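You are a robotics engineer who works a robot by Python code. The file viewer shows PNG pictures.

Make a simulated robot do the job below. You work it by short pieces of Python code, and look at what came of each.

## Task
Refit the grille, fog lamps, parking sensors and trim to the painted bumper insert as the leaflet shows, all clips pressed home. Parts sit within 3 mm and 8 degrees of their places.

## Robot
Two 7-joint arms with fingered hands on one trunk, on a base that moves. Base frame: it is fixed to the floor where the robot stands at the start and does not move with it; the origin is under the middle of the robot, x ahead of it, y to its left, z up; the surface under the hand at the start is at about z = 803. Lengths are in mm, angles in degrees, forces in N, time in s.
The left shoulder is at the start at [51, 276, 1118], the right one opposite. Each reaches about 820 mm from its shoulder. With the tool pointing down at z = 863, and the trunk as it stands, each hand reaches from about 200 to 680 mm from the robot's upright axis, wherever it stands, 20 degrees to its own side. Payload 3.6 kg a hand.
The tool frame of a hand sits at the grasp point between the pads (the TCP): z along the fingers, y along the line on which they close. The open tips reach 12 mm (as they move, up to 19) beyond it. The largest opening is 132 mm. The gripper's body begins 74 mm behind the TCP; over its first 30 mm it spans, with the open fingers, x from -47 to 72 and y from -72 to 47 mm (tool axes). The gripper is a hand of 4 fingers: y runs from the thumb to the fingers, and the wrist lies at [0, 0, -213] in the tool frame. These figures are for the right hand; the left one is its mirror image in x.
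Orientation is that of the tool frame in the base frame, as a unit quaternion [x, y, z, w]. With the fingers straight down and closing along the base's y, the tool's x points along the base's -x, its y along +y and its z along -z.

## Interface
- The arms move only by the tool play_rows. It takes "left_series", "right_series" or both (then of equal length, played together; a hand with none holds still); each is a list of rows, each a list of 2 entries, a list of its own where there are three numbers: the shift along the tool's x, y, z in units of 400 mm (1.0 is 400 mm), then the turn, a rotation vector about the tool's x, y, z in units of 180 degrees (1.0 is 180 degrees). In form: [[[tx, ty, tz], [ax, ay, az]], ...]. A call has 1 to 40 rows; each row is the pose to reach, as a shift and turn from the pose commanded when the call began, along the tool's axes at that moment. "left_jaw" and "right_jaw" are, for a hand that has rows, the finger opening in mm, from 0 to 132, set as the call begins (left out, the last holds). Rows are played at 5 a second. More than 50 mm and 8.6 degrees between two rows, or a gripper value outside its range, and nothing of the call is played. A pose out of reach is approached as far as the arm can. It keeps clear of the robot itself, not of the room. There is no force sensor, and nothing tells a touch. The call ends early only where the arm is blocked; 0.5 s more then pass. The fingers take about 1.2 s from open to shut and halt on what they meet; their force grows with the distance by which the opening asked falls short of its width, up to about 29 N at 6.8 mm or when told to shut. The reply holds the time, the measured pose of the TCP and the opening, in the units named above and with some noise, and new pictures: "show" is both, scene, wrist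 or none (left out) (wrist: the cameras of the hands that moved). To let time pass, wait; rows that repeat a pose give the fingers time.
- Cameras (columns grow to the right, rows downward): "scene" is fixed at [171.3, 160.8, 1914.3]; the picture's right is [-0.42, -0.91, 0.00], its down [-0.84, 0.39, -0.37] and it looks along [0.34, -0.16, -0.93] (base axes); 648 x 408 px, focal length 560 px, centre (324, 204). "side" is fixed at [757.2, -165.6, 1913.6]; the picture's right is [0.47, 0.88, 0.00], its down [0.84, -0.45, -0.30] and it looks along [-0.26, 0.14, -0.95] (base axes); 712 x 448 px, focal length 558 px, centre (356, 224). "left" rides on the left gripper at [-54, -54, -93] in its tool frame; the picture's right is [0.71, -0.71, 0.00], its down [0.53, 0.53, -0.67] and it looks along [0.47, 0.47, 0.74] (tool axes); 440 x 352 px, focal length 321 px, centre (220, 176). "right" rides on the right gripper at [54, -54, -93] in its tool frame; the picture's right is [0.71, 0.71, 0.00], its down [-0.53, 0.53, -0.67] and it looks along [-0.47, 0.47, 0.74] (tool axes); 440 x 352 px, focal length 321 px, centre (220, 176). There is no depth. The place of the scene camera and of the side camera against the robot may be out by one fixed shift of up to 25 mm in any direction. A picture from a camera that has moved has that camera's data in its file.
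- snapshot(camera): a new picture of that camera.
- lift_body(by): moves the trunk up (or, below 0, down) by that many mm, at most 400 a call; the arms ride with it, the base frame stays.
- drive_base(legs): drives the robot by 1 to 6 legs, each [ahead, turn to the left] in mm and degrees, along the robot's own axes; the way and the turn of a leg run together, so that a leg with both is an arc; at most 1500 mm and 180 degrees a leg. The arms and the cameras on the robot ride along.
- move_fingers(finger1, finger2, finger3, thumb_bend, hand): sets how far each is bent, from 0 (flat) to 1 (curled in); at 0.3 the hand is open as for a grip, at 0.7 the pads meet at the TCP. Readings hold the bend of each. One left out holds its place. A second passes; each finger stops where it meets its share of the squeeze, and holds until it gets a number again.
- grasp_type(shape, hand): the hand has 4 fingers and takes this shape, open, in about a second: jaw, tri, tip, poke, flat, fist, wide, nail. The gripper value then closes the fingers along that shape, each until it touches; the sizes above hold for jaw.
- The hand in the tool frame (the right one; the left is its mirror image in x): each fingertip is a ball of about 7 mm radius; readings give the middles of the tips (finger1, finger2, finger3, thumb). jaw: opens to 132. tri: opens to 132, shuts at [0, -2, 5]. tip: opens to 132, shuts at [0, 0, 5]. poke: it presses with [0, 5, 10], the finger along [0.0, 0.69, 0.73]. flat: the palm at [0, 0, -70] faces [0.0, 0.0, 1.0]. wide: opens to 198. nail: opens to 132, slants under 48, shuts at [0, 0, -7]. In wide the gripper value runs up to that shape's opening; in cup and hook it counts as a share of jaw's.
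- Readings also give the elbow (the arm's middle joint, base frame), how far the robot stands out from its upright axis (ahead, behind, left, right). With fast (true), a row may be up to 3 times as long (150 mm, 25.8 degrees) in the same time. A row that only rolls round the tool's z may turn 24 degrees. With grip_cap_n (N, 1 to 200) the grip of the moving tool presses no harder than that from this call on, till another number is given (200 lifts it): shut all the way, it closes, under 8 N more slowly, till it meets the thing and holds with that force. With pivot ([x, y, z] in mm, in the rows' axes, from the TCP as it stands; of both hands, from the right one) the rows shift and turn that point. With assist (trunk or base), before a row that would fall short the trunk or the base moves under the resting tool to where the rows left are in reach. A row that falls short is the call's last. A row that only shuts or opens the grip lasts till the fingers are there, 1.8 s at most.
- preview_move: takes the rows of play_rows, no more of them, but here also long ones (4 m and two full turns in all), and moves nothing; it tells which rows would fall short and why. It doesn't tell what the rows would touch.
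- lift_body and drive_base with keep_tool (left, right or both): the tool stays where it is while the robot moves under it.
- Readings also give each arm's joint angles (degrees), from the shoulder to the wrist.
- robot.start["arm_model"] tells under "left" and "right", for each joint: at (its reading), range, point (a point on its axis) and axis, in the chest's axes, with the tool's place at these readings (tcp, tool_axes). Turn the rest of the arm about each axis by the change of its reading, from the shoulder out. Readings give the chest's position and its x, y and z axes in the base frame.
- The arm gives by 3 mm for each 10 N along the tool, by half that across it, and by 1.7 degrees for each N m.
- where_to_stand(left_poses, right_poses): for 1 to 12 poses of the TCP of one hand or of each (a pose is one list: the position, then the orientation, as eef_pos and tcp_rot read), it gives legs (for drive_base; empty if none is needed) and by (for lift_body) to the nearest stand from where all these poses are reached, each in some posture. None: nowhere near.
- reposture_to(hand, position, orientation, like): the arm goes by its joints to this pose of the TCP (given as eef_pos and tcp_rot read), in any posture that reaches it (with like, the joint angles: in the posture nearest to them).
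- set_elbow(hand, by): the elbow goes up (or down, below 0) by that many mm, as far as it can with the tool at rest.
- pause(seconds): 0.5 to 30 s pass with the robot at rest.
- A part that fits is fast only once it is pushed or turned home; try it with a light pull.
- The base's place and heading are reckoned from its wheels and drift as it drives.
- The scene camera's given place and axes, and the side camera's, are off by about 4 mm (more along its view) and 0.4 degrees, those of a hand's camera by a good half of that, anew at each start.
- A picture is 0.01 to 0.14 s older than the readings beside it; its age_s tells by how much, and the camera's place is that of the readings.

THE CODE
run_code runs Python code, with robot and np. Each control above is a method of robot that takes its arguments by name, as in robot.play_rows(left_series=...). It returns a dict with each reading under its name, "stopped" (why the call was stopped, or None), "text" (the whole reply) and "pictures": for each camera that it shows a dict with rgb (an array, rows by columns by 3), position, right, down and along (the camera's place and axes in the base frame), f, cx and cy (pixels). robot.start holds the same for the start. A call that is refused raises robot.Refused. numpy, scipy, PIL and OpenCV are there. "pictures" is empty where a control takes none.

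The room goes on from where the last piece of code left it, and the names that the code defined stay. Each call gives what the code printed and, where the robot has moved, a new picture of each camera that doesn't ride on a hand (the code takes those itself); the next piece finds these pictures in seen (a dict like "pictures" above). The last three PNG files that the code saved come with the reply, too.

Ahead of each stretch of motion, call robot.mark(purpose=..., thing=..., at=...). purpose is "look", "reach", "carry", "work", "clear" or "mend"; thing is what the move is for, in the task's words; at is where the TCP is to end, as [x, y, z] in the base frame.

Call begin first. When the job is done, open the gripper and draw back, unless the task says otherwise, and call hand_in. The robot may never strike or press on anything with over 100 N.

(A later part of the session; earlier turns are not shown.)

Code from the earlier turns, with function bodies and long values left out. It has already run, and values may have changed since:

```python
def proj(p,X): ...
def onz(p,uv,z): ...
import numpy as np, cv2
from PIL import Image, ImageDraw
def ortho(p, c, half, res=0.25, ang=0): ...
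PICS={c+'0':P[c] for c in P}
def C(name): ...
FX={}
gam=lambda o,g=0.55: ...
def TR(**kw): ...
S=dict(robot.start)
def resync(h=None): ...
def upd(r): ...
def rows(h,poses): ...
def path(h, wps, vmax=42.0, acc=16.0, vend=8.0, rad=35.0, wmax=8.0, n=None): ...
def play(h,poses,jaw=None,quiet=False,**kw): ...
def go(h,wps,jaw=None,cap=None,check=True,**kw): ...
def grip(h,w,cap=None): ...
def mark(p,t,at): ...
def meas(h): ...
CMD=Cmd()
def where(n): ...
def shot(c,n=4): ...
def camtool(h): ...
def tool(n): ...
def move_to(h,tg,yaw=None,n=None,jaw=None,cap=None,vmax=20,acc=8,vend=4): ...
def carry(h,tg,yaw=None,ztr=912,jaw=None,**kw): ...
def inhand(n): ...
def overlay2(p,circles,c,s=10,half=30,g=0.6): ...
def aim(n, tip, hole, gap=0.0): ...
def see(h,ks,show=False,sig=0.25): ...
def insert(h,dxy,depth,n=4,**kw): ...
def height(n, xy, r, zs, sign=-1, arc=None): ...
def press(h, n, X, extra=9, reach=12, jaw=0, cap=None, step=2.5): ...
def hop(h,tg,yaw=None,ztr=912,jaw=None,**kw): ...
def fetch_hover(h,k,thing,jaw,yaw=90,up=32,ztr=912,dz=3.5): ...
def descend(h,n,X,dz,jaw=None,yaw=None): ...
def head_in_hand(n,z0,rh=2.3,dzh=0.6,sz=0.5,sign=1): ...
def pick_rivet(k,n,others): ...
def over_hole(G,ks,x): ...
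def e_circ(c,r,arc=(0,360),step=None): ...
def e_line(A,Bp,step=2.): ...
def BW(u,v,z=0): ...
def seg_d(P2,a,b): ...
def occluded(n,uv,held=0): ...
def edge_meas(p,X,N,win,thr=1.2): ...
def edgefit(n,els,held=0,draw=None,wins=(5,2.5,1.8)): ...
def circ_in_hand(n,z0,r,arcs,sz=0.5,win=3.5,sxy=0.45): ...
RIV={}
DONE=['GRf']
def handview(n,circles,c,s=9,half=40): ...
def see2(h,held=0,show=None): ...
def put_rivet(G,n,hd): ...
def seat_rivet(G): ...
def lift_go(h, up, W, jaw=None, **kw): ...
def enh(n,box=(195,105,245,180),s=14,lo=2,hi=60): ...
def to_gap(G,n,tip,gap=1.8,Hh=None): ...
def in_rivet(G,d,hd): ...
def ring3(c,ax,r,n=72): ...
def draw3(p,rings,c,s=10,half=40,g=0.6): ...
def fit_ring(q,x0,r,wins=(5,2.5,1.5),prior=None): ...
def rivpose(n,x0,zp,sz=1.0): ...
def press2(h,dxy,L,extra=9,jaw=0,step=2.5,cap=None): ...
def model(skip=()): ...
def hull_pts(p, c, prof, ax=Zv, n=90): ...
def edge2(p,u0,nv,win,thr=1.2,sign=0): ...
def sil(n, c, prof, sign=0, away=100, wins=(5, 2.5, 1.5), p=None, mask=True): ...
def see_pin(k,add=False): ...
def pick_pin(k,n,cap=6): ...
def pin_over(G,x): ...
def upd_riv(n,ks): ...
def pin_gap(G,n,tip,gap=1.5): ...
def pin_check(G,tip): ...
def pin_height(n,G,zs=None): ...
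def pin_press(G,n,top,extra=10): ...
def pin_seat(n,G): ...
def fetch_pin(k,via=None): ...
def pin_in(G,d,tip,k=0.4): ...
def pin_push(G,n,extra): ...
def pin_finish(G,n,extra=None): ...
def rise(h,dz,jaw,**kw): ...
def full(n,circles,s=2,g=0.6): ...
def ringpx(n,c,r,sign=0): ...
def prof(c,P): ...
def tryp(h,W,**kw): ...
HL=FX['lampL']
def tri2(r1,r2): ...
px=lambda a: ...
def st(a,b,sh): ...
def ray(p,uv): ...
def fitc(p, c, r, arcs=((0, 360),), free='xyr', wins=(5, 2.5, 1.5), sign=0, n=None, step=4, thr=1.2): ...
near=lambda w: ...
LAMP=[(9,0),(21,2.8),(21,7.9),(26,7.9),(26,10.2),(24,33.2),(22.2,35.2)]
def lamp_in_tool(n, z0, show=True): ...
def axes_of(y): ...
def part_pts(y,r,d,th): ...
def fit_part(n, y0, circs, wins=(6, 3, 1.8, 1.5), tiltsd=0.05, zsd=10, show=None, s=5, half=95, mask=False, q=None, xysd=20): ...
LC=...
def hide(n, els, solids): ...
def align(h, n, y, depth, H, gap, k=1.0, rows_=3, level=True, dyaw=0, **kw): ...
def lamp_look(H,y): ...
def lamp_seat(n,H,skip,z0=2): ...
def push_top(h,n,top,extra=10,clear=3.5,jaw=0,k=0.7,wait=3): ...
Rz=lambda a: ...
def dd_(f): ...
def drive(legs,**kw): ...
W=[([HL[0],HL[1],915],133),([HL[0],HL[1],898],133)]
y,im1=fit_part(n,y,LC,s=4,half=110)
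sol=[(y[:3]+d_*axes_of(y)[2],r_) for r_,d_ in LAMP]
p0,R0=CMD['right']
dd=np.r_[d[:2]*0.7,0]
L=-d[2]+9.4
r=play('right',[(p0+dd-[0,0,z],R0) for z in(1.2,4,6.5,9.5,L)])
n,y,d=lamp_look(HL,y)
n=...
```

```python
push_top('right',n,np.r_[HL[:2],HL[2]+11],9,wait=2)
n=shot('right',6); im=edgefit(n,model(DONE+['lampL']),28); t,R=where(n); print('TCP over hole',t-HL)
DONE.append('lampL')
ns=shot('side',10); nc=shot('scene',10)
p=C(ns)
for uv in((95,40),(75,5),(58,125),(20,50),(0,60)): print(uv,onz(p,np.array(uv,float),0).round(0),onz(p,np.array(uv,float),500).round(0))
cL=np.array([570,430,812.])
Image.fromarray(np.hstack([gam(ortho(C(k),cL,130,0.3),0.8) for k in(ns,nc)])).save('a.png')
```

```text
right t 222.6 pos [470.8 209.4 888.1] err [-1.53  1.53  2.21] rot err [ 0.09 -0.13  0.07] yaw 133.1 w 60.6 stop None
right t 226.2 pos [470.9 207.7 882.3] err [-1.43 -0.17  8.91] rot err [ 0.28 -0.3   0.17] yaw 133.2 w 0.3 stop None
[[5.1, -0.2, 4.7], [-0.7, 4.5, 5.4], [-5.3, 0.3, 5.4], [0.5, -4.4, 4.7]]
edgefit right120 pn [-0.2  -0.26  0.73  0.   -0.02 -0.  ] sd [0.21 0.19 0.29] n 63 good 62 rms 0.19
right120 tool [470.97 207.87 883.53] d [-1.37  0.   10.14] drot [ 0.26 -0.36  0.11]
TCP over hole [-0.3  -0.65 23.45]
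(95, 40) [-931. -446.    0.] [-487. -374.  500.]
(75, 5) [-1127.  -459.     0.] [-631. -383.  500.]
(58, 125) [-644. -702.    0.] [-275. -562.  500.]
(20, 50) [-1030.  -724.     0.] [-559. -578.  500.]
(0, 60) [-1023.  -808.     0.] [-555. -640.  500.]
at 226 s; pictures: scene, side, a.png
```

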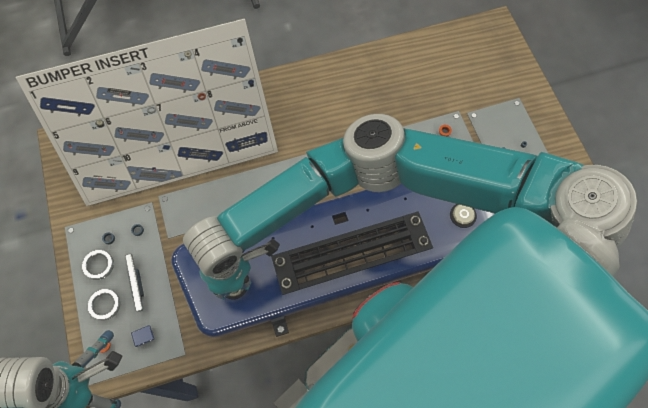

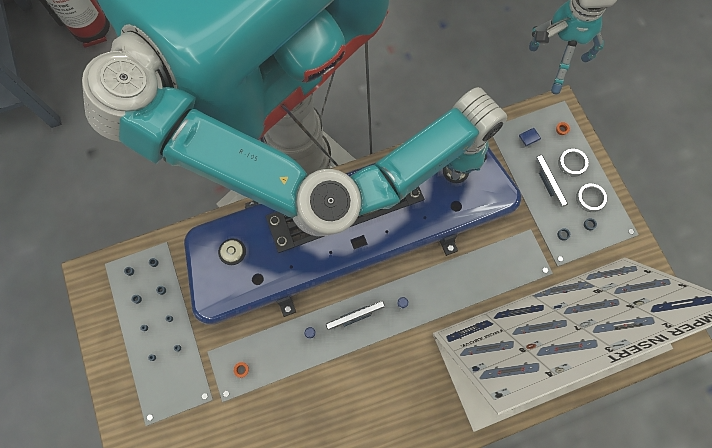

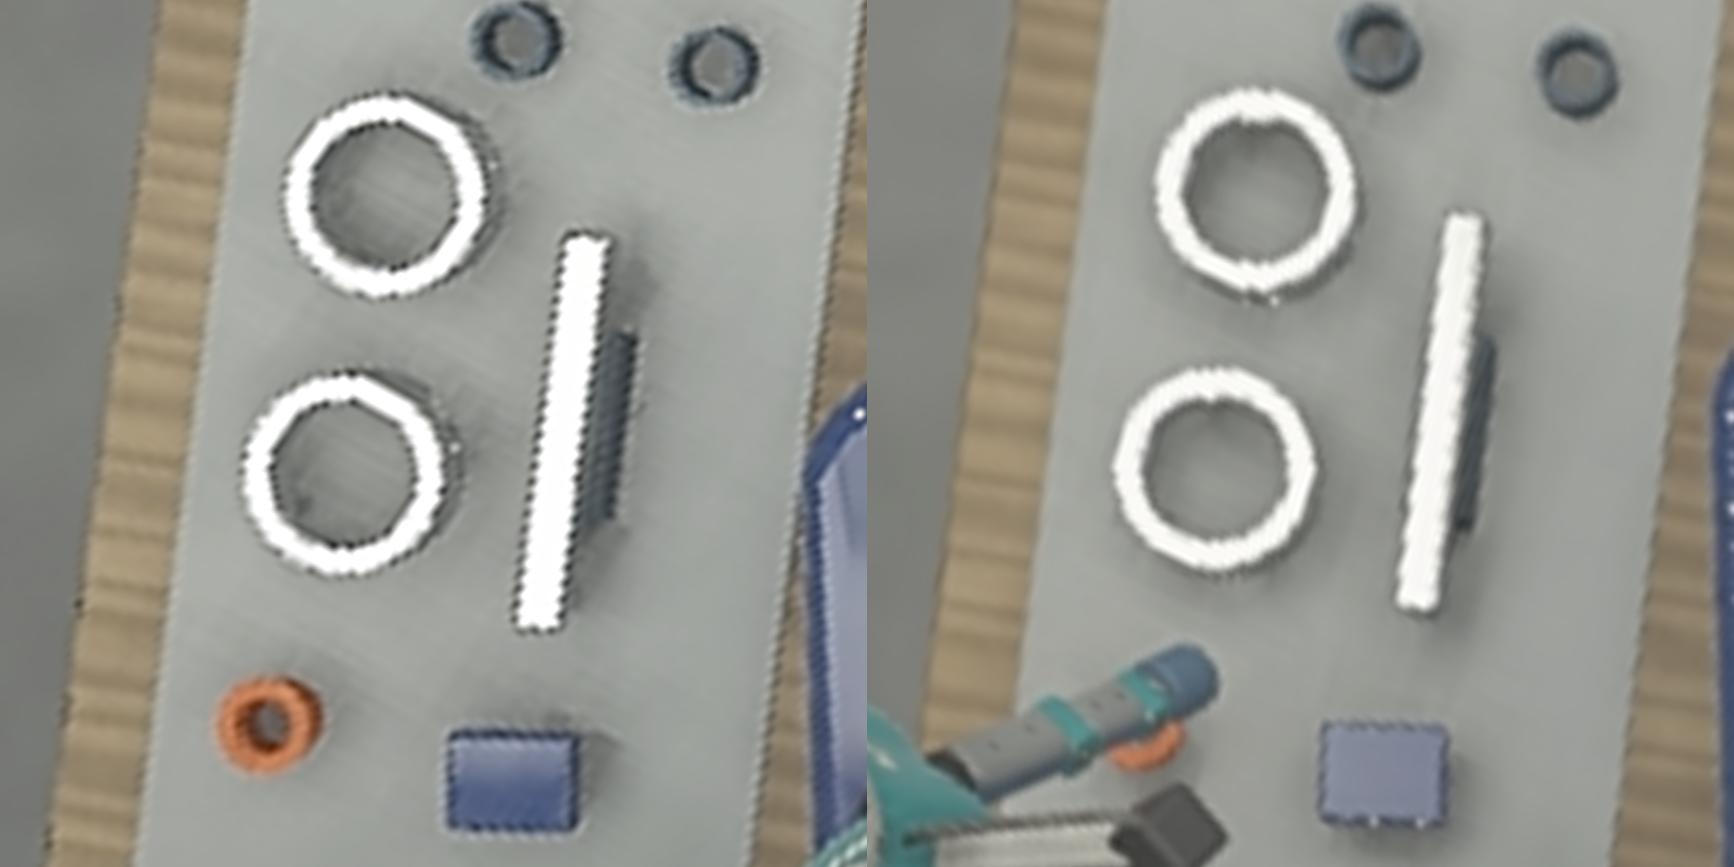

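```python
def tri_c(c,r,sign,names,dr=3,zs=None):
    c=np.array(c,float)
    for it in range(3):
        ob={}
        for k in names:
            v,m,e=fitc(C(k),c,r,sign=sign,free='xyr',wins=(2.5,1.5),step=5); ob[k]=proj(C(k),v[:3]); r1=v[3]
        c,res=TR(**ob)
    return c,round(r1,2),res
for k,c in(('bez1',(642,442,815.7)),('bez2',(558,454,815.7))):
    a=tri_c(c,29.5,-1,[ns,nc]); b=tri_c(c,22,1,[ns,nc]); print(k,a,b); FX[k]=0.5*(a[0]+b[0])
ims=[]
for k in PICS:
    if k.startswith('left'):
        p=C(k)
        for b_ in('bez1','bez2'):
            u=proj(p,FX[b_]); dist=(FX[b_]-p['position'])@p['along']
            if 0<u[0]<440 and 0<u[1]<352 and dist>0: print(k,b_,u.round(0),round(dist))
```

```text
bez1 (array([641.47, 442.45, 815.78]), np.float64(29.45), [[0.0, -0.0], [0.0, 0.0]]) (array([641.53, 442.52, 815.59]), np.float64(22.25), [[-0.1, 0.0], [-0.1, -0.0]])
bez2 (array([558.25, 454.8 , 815.69]), np.float64(29.58), [[-0.0, 0.0], [-0.0, -0.0]]) (array([558.28, 454.75, 815.66]), np.float64(22.11), [[-0.1, 0.0], [-0.1, -0.0]])
left1 bez1 [ 31. 152.] 432
left1 bez2 [ 82. 188.] 478
left22 bez1 [ 91. 120.] 271
left22 bez2 [189. 110.] 265
at 226 s; pictures: none, as the robot has not moved
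```

```python
BP=lambda c:[(c,29.5),(c,22.2)]
a=overlay2(C('left22'),[],FX['bez2']-[0,0,5],8,55,0.9); b=overlay2(C('left22'),[],FX['bez1']-[0,0,5],8,55,0.9)
Image.fromarray(np.hstack([a,b])).save('a.png')
a=overlay2(C('right115'),[],FX['bez2']-[0,0,5],8,55,0.9); b=overlay2(C('right103'),[],FX['bez2']+[0,-40,-5],8,55,0.9)
Image.fromarray(np.hstack([a,b])).save('b.png')
p=C('scene95'); Image.fromarray(gam(cv2.resize(np.clip(p['f32'][20:210,10:285],0,255).astype(np.uint8),None,fx=6,fy=6,interpolation=cv2.INTER_CUBIC),0.9)).save('c.png')
```

```text
at 226 s; pictures: a.png, b.png, c.png
```

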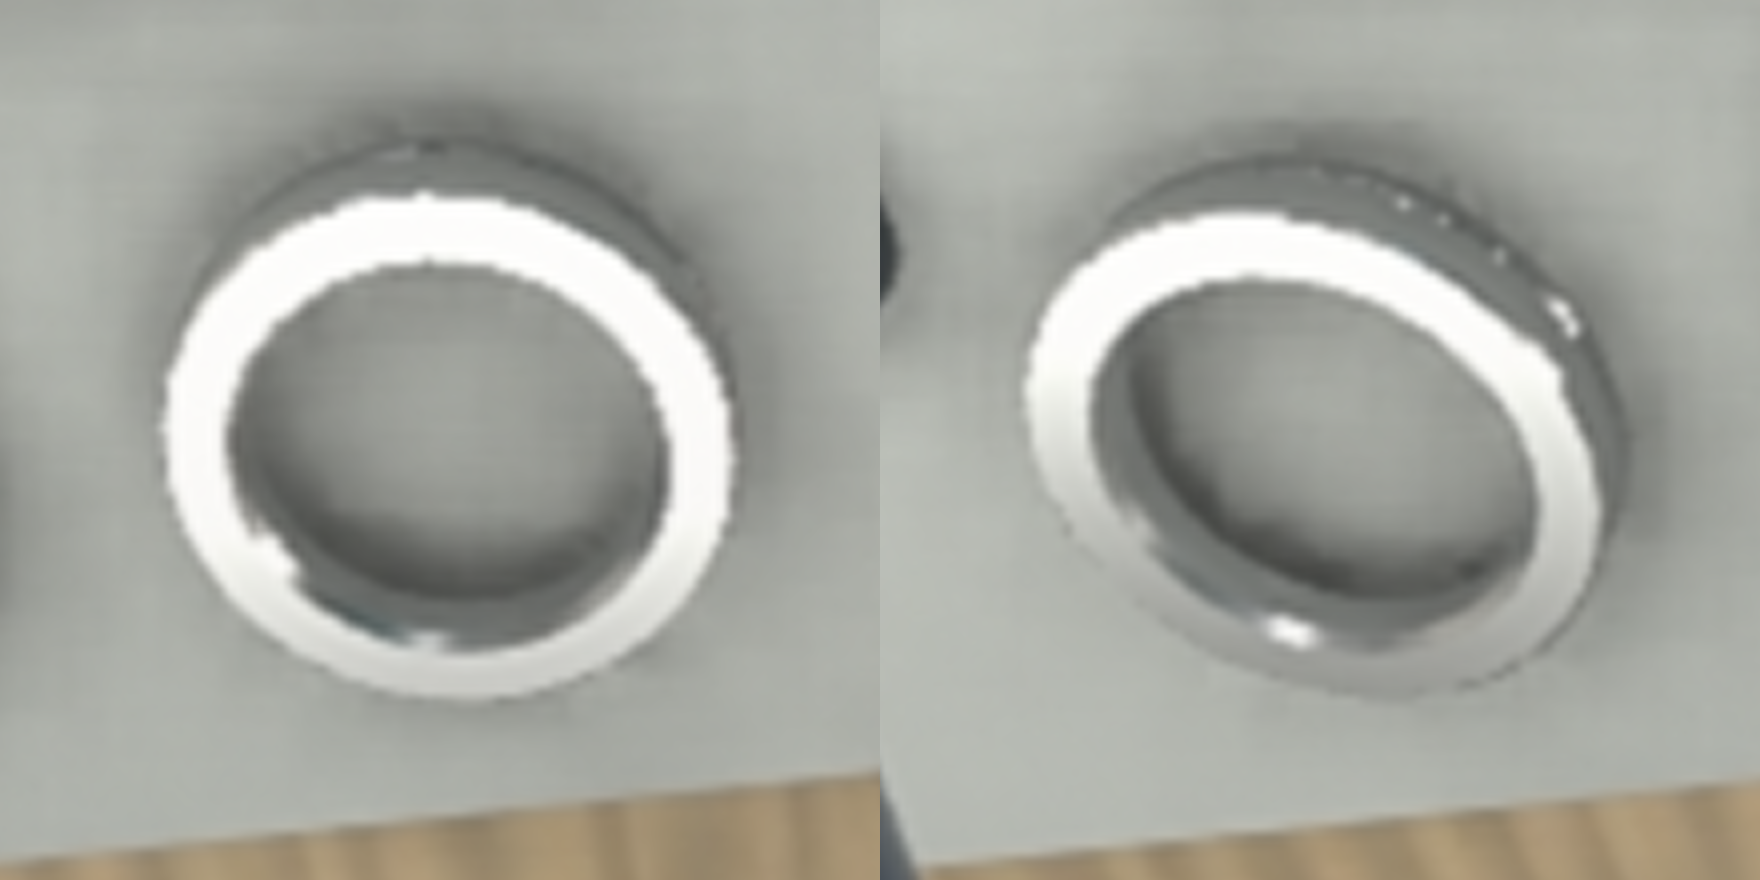

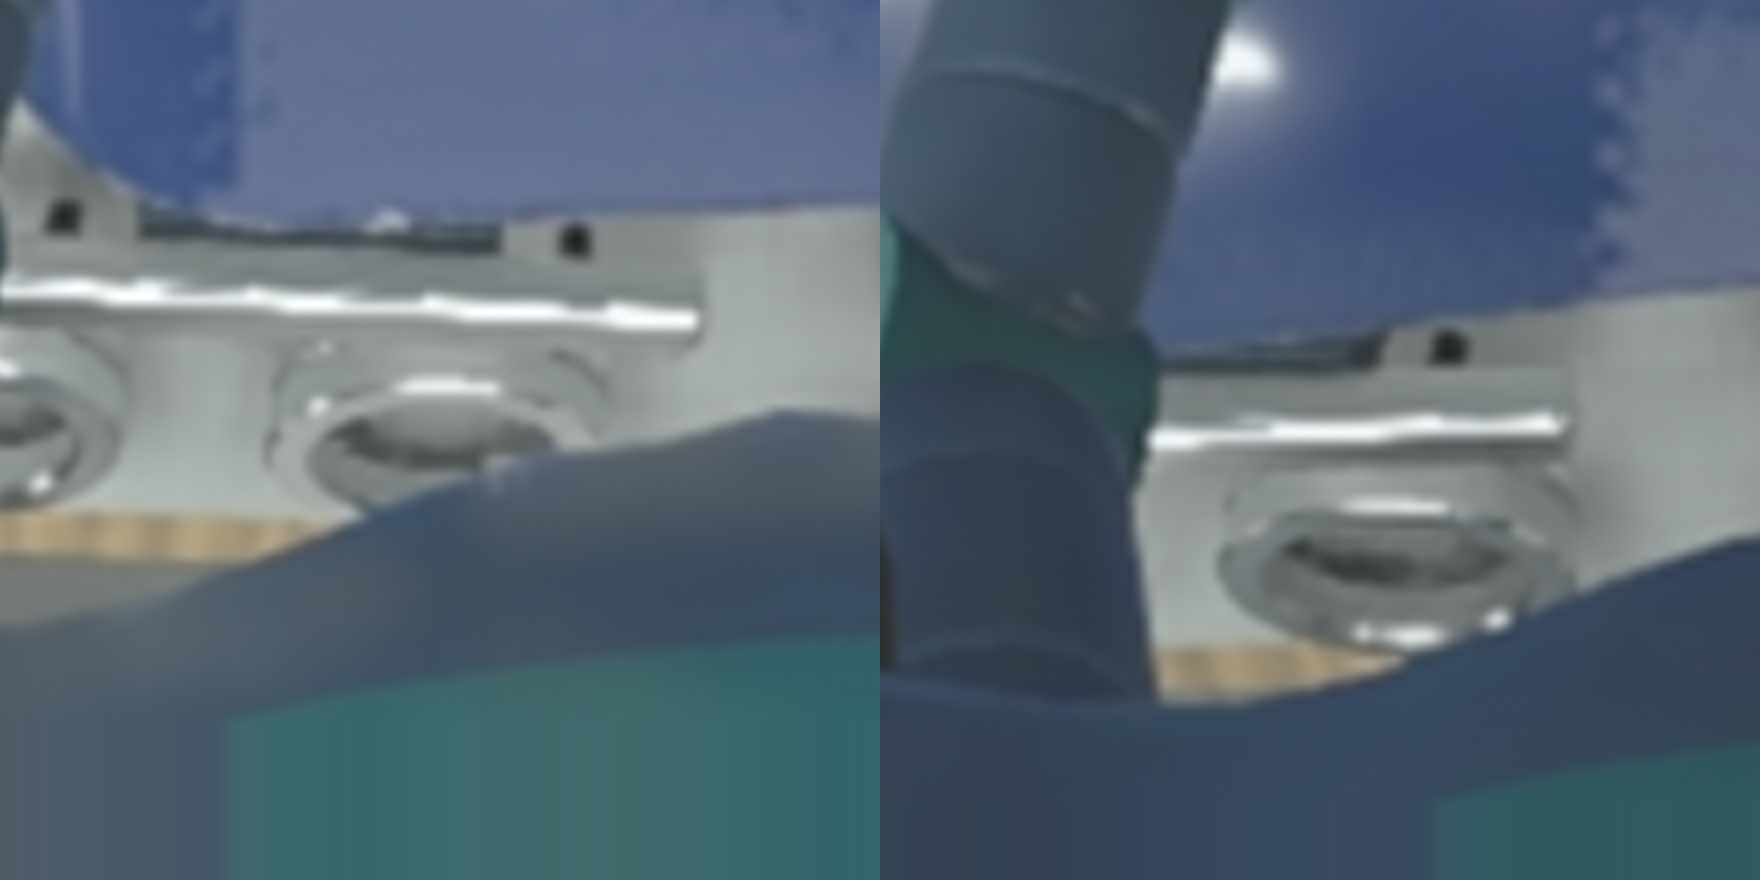

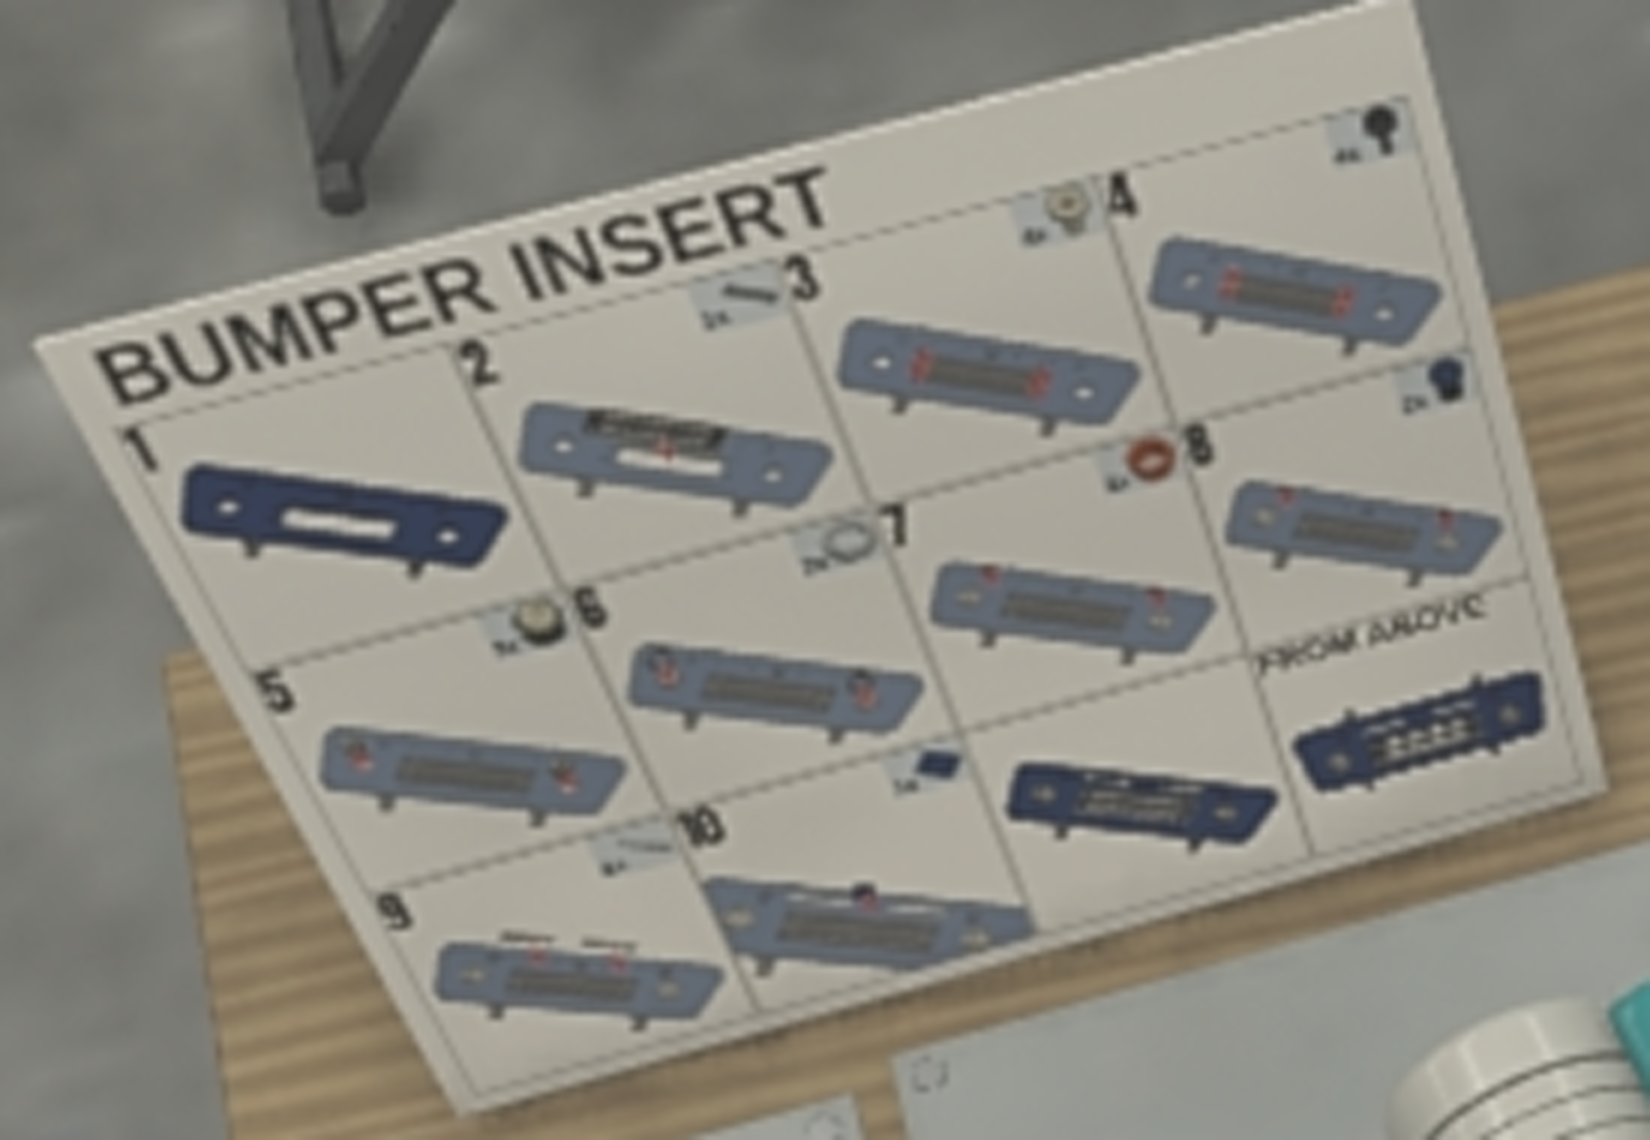

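```python
def play2(PL,PR,lj=None,rj=None,**kw):
    m=max(len(PL),len(PR)); PL=list(PL)+[PL[-1]]*(m-len(PL)); PR=list(PR)+[PR[-1]]*(m-len(PR))
    a=dict(left_series=rows('left',PL),right_series=rows('right',PR))
    t=robot.preview_move(**a)['text']
    if 'short' in t: raise RuntimeError(t)
    if lj is not None: a['left_jaw']=lj
    if rj is not None: a['right_jaw']=rj
    r=robot.play_rows(**a,**kw); upd(r); CMD['left']=PL[-1]; CMD['right']=PR[-1]
    for h in('left','right'): print(h,S['t'],meas(h)[0].round(1),'err',(meas(h)[0]-CMD[h][0]).round(1),S[h+'_width'],r['stopped'])
    if r['stopped']: resync()
    return r
def pre_path(h,up,W,**kw):
    p0,R0=CMD[h]; pre=[(p0+[0,0,z],R0) for z in up]
    if pre: CMD[h]=pre[-1]
    try: return pre+path(h,W,**{**dict(rad=40,acc=16,vend=6),**kw})
    finally: CMD[h]=(p0,R0)
dd_(play); dd_(rows)
print([ (k,v) for k,v in S.items() if 'allow' in k],S['left_joint angles'])
```

```text
play LFAST:h LCONST:'_series' BINARY_OP:+ LGLOBAL:rows + NULL LFAST_LFA:h, poses CALL: BUILD_MAP: SFAST:a LFAST:jaw POP_JUMP_:to L1 LGLOBAL:float + NULL LFAST:jaw CALL: LFAST_LFA:a, h LCONST:'_jaw' BINARY_OP:+ SSUBSCR: LGLOBAL:upd + NULL LGLOBAL:robot LATTR:play_rows LCONST:() BUILD_MAP: LFAST:a DICT_MERG: LFAST:kw DICT_MERG: CALL_FUNC: CALL: SFAST:r LGLOBAL:np LATTR:array + NULL|self LFAST:poses LCONST:-1 BINARY_SU: LCONST:0 BINARY_SU: LGLOBAL:float CALL: LFAST:poses LCONST:-1 BINARY_SU: LCONST:1 BINARY_SU: BUILD_TUP: LGLOBAL:CMD LFAST:h SSUBSCR: LFAST:r LCONST:'stopped' BINARY_SU: TO_BOOL: POP_JUMP_:to L2 LGLOBAL:print + NULL LCONST:'STOPPED' LFAST:r LCONST:'stopped' BINARY_SU: LFAST:r LCONST:'text' BINARY_SU: LCONST:None LCONST:500 BINARY_SL: CALL: POP_TOP: LFAST:quiet TO_BOOL: POP_JUMP_:to L3 LGLOBAL:stat + NULL LFAST:h CALL: POP_TOP: LFAST:r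 RETURN_VA:
rows LGLOBAL:CMD LFAST:h BINARY_SU: UNPACK_SE: SFAST_SFA:p0, R0 LFAST:poses GET_ITER: LFAST_AND:p LFAST_AND:R SWAP: BUILD_LIS: SWAP: GET_ITER: FOR_ITER:to L2 UNPACK_SE: SFAST_SFA:p, R LFAST:R0 LATTR:T LGLOBAL:np LATTR:array + NULL|self LFAST:p CALL: LFAST:p0 BINARY_OP:- BINARY_OP:@ LCONST:400 BINARY_OP:/ LATTR:tolist + NULL|self CALL: LGLOBAL:Rot LATTR:from_matrix + NULL|self LFAST:R0 LATTR:T LFAST:R BINARY_OP:@ CALL: LATTR:as_rotvec + NULL|self CALL: LGLOBAL:np LATTR:pi BINARY_OP:/ LATTR:tolist + NULL|self CALL: BUILD_LIS: LIST_APPE: JUMP_BACK:to L1 END_FOR: POP_TOP: SWAP: SFAST:R SFAST:p RETURN_VA: SWAP: POP_TOP: SWAP: SFAST:R SFAST:p RERAISE:
[("left joints allow a turn about the tool's z of", [60.0, -280.0]), ("right joints allow a turn about the tool's z of", [180.0, -140.0])] [53.6, 85.8, -61.1, 115.4, -91.3, 78.1, -107.6]
at 226 s; pictures: none, as the robot has not moved
```

```python
X=FX['bez2']; YB=37; mark('reach','chrome bezel',[X[0],X[1],816.5])
p0=CMD['right'][0]
PR=pre_path('right',[7,16],[([p0[0],p0[1],925],None),([570,-20,940],120),([602,-221,960],108)],rad=60)
PL=pre_path('left',[],[([X[0],X[1],925],YB),([X[0],X[1],866],YB)],rad=50,vmax=24)
print(len(PL),len(PR))
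play2(PL,PR,rj=42)
upd(robot.grasp_type(shape='jaw',hand='left')); print(S['left_fingertips'],S['left_joint angles'])
n=shot('left',10); where(n)
Image.fromarray(full(n,BP(X)+[(X-[0,0,12.7],30.5)],s=3,g=0.9)).save('a.png')
```

```text
12 18
left 230.2 [558.3 453.8 865.2] err [ 0.  -1.  -0.8] 85.2 None
right 230.2 [ 601.2 -220.4  960.5] err [-0.8  0.6  0.5] 41.6 None
[[-70.6, 0.0, 7.9], [0.3, 72.1, 6.0], [72.8, 0.5, 6.0], [0.0, -71.3, 6.4]] [62.7, 48.5, -67.7, 70.5, -100.5, 78.3, -127.4]
left123 tool [558.43 454.76 865.87] d [ 0.17 -0.01 -0.13] drot [ 0.15 -0.19  0.07]
at 231 s; pictures: scene, side, a.png
```

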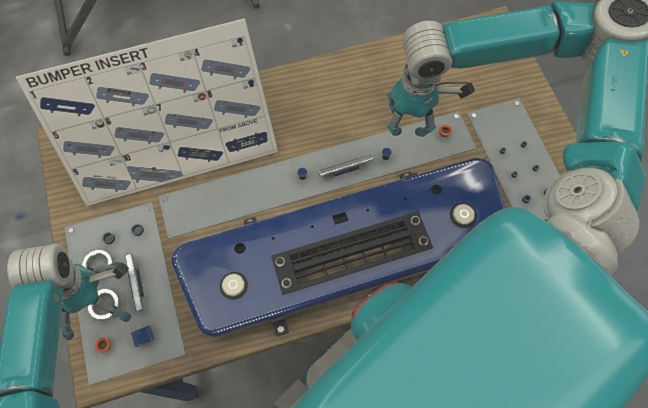

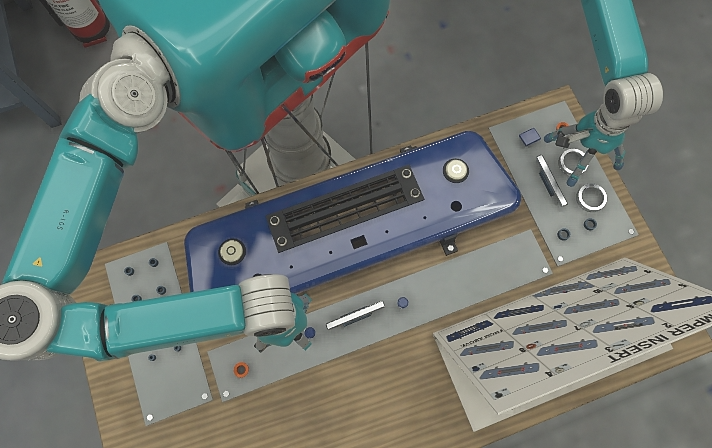

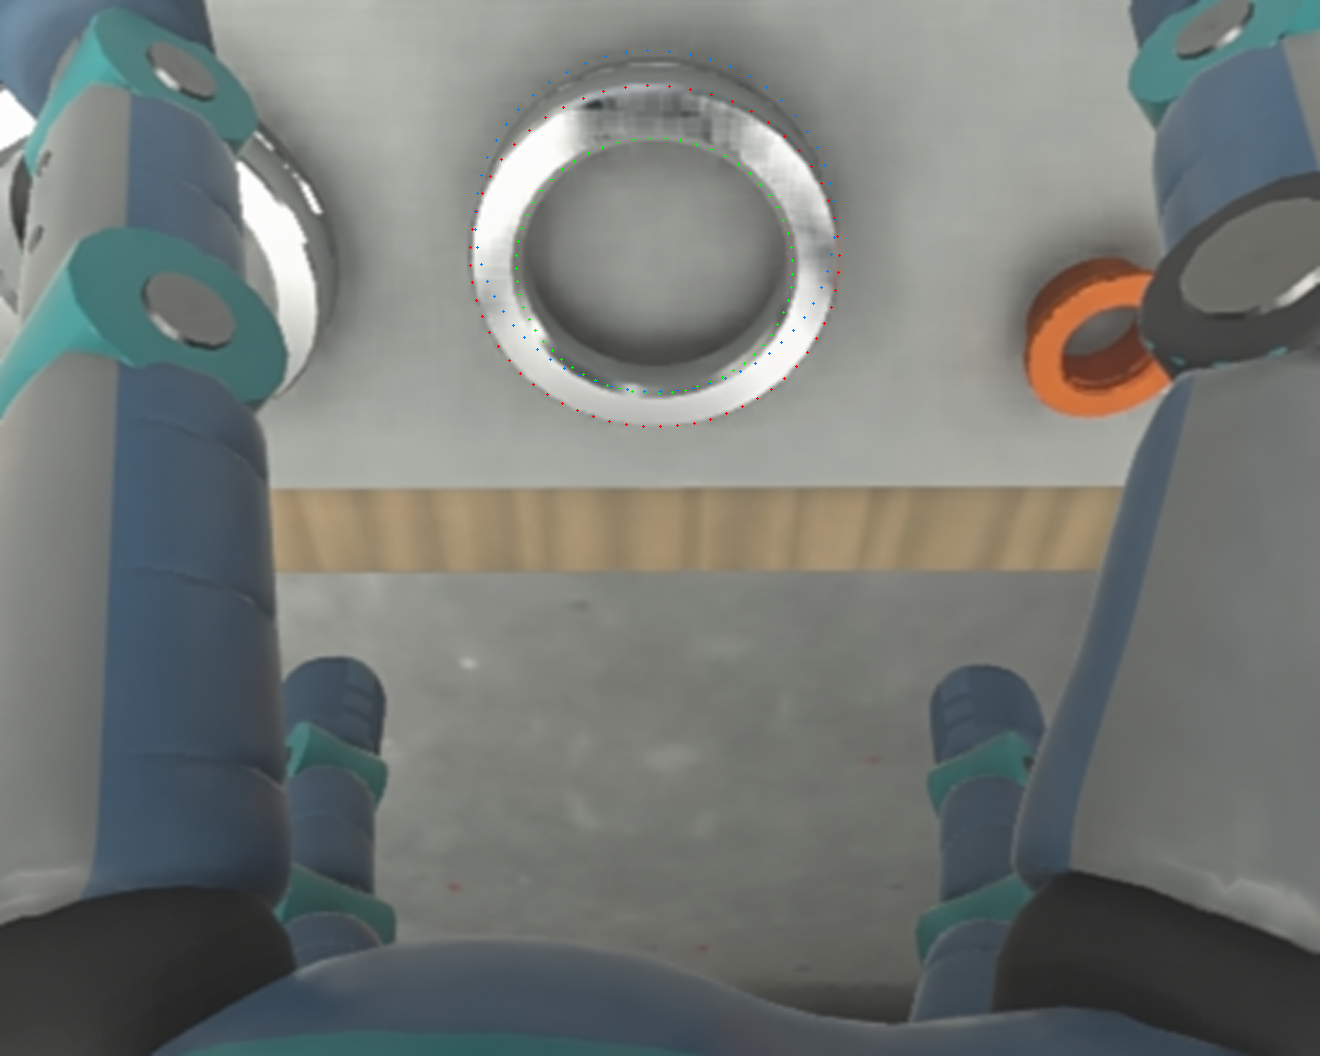

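```python
p=C(n); v=p['position']-X; a0=np.degrees(np.arctan2(v[1],v[0])); A=lambda a,b:((a0+a,a0+b),)
o=fitc(p,X,29.4,A(60,300),'xyr',(3,2,1.5),-1); i_=fitc(p,X,22.6,A(0,360),'xyr',(3,2,1.5),1); print(o,i_)
c=0.5*(o[0][:3]+i_[0][:3])
print('bore bottom',fitc(p,[c[0],c[1],806],21.5,A(120,240),'zr',(4,2,1.5),1))
print('base',fitc(p,[c[0],c[1],804],30,A(-60,60),'zr',(4,2,1.5),0))
Image.fromarray(overlay2(p,[],c-[0,0,5],8,72,0.8)).save('a.png')
```

```text
(array([558.24, 454.86, 815.68,  29.08]), 60, 0.11) (array([558.27, 454.94, 815.68,  22.98]), 75, 0.1)
bore bottom (array([558.26, 454.9 , 807.66,  21.58]), 30, 0.01)
base (array([558.26, 454.9 , 807.19,  30.26]), 27, 0.28)
at 231 s; pictures: a.png
```

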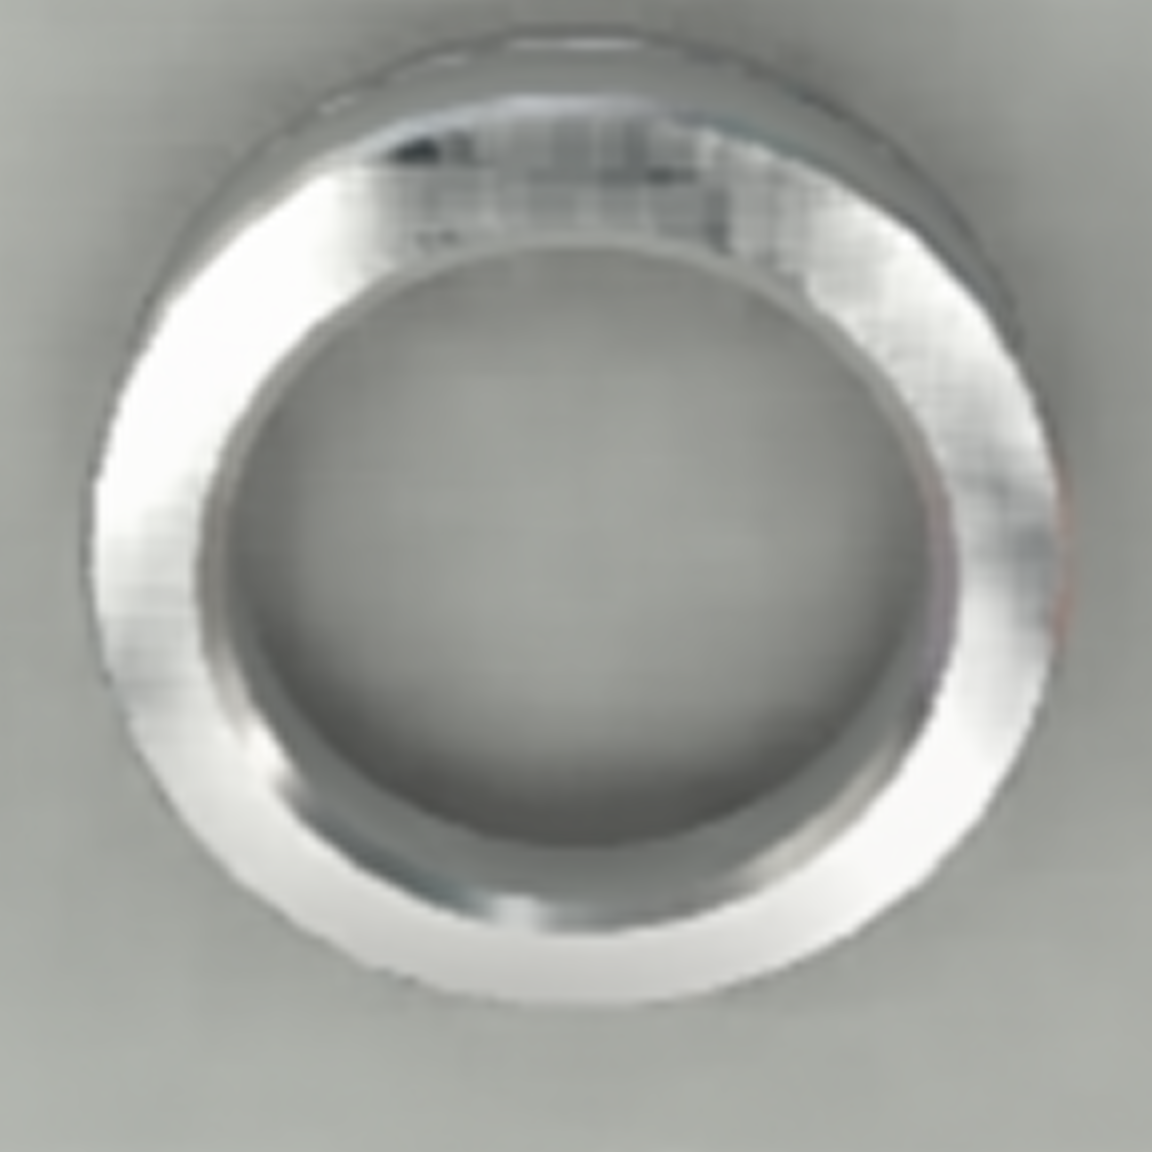

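```python
BEZ=[(29.05,0),(23,0),(30,1),(30,8)]
BC=[(29.08,0,((50,310),),0),(22.98,0,((0,360),),0),(21.55,8,((125,235),),0),(30.1,8.2,((-50,50),),0)]
y,im=fit_part(n,tool(n)[1].T@(c-tool(n)[0]),BC,wins=(2.5,1.8,1.5))
t,R=tool(n); d=R@y[:3]; L=y[2]-1.8; p0,R0=CMD['left']
ps=[(p0+np.r_[d[:2]*min(1,f*3),-L*f],R0) for f in(0.06,0.17,0.33,0.55,0.77,0.92,1)]
play('left',ps,jaw=74); print(S['left_fingertips'])
n=shot('left',8); where(n); y,im=fit_part(n,[y[0]*0,y[1]*0,1.8],BC,wins=(4,2.5,1.8,1.5),s=4,half=110)
Image.fromarray(np.hstack([im,full(n,[],s=2.5,g=0.8)])).save('a.png')
```

```text
part [ 0.16 -0.28 50.17] tilt [ 0.2 -0.2] sd [0.07 0.07 0.2 ] [0.3 0.3] res [(109, 0.02), (110, 0.0), (35, -0.0), (41, -0.44)]
left t 233.0 pos [557.6 455.3 816.7] err [-0.5   0.44 -0.93] rot err [ 0.15 -0.2   0.02] yaw 37.0 w 72.9 stop None
[[-43.2, 0.0, 4.7], [-0.2, 43.0, 5.3], [42.9, 0.1, 4.8], [-0.3, -44.2, 6.5]]
left124 tool [558.32 454.94 816.85] d [ 0.22  0.08 -0.77] drot [ 0.13 -0.18 -0.  ]
part [-0.06 -0.68  1.16] tilt [ 0.1 -0.1] sd [0.06 0.06 0.12] [0.2 0.2] res [(109, 0.07), (115, -0.11), (35, 0.1), (44, -0.65)]
at 233 s; pictures: scene, side, a.png
```

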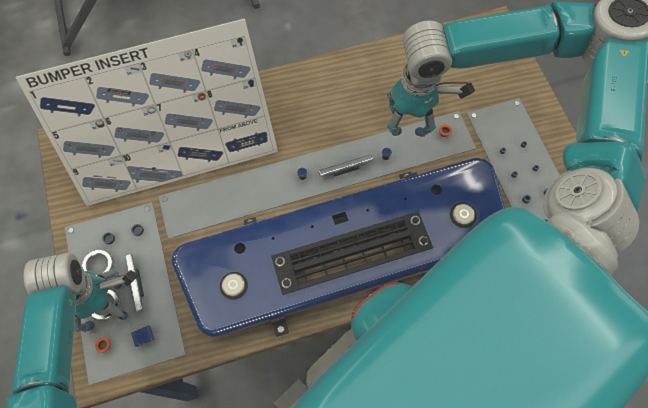

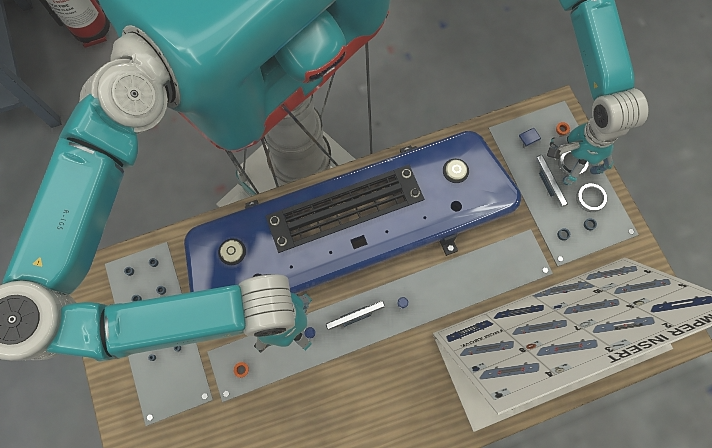

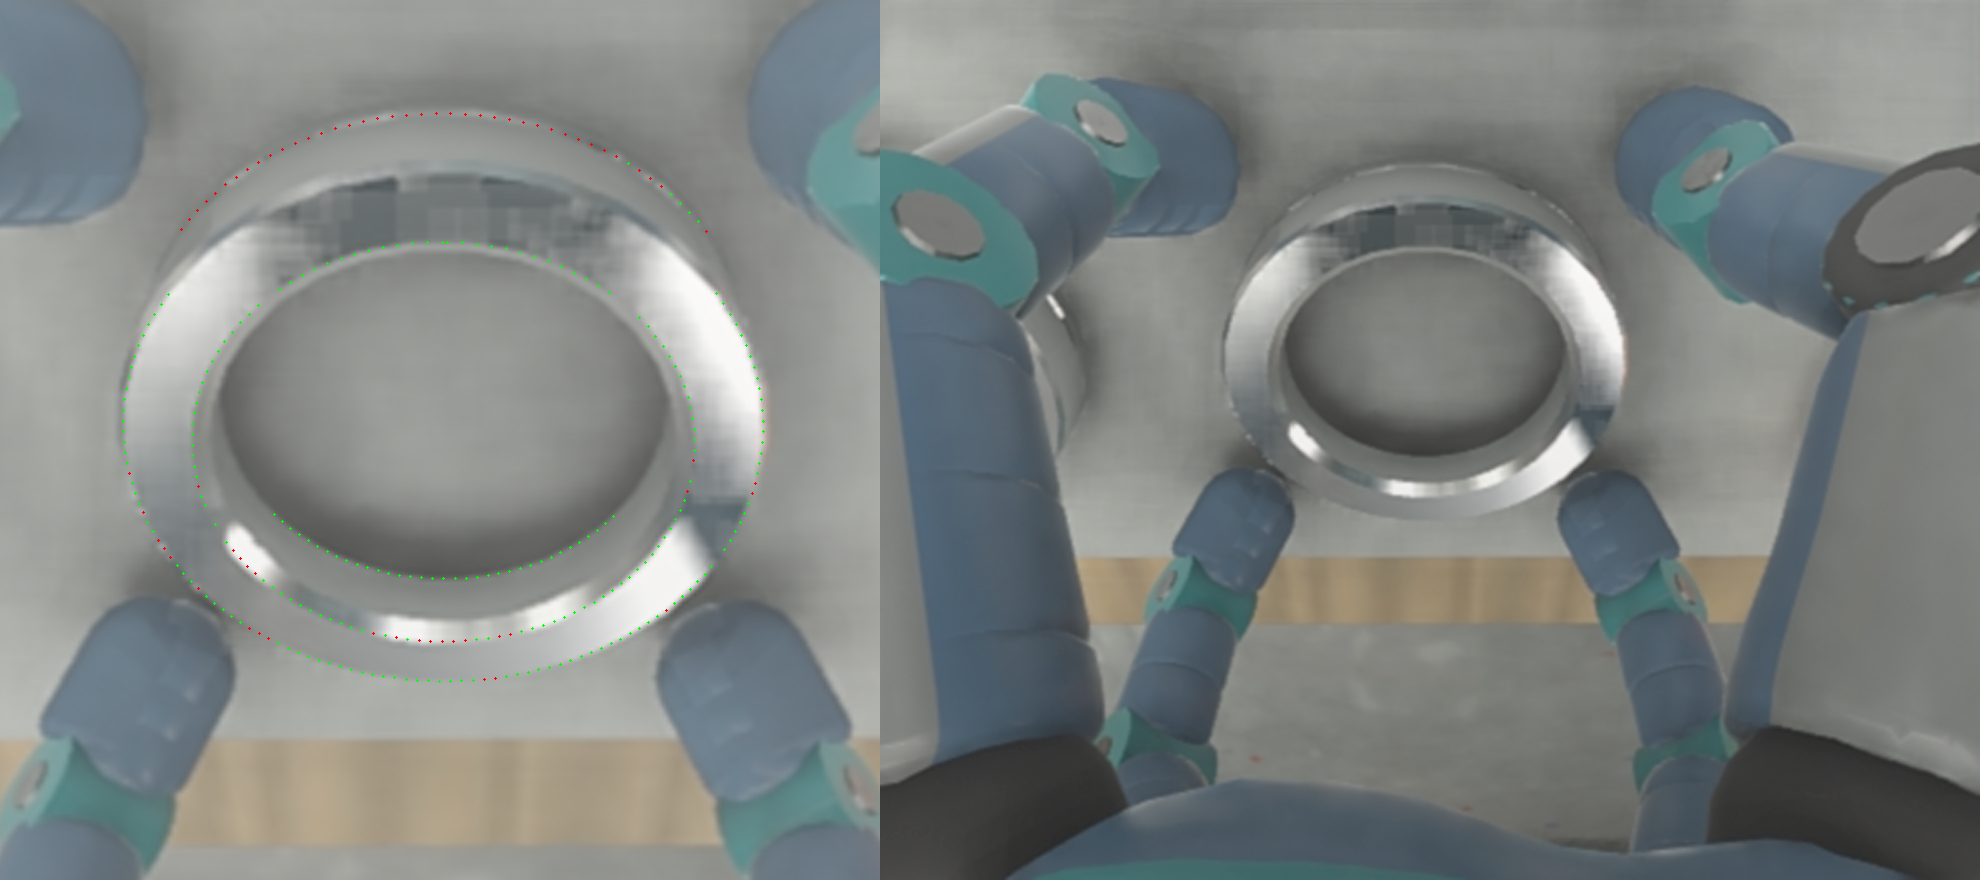

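```python
grip('left',0,cap=7); print(S['left_fingertips'])
n0=shot('left',6); y0,im0=fit_part(n0,y,BC,wins=(4,2.5,1.8,1.5),s=4,half=110,mask=True)
assert abs(y0[2]-y[2])<2.5 and np.abs(y0[3:]).max()<0.06
p0=CMD['left'][0]; mark('carry','chrome bezel',[HL[0],HL[1],873])
W=[([p0[0],p0[1],908],YB),([HL[0],HL[1],908],YB),([HL[0],HL[1],895],YB)]
lift_go('left',[5,16],W,rad=30); print(S['left_fingertips'])
n=shot('left',10); y,im=fit_part(n,y0,BC,wins=(4,2.5,1.8,1.5),s=4,half=110,mask=True)
Image.fromarray(np.hstack([im,full(n,[(HL+[0,0,11],9),(FX['senL'],11.25),(HL+[0,0,3],26)],s=2.5,g=0.7)])).save('a.png')
```

```text
left t 234.4 pos [557.5 455.7 817. ] err [-0.6   0.84 -0.63] rot err [ 0.15 -0.2   0.02] yaw 37.0 w 54.0 stop None
[[-34.4, -0.2, 5.4], [-0.4, 35.3, 4.9], [33.9, 0.6, 4.9], [-0.2, -32.6, 5.0]]
part [ 0.07 -0.06  1.12] tilt [ 0.2 -0.1] sd [0.06 0.07 0.14] [0.2 0.2] res [(74, 0.1), (106, -0.13), (35, 0.1), (29, -0.91)]
left t 237.6 pos [470.1 208.8 893.4] err [-1.16  0.28 -1.6 ] rot err [ 0.05 -0.15  0.02] yaw 37.0 w 54.5 stop None
[[-34.4, -0.2, 5.4], [-0.4, 35.3, 4.9], [33.9, 0.6, 4.9], [-0.2, -32.6, 5.0]]
part [-0.06  0.13  0.53] tilt [-0.3 -1.2] sd [0.06 0.08 0.16] [0.2 0.2] res [(76, -0.05), (97, -0.01), (35, 0.2), (28, -0.05)]
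at 238 s; pictures: scene, side, a.png
```

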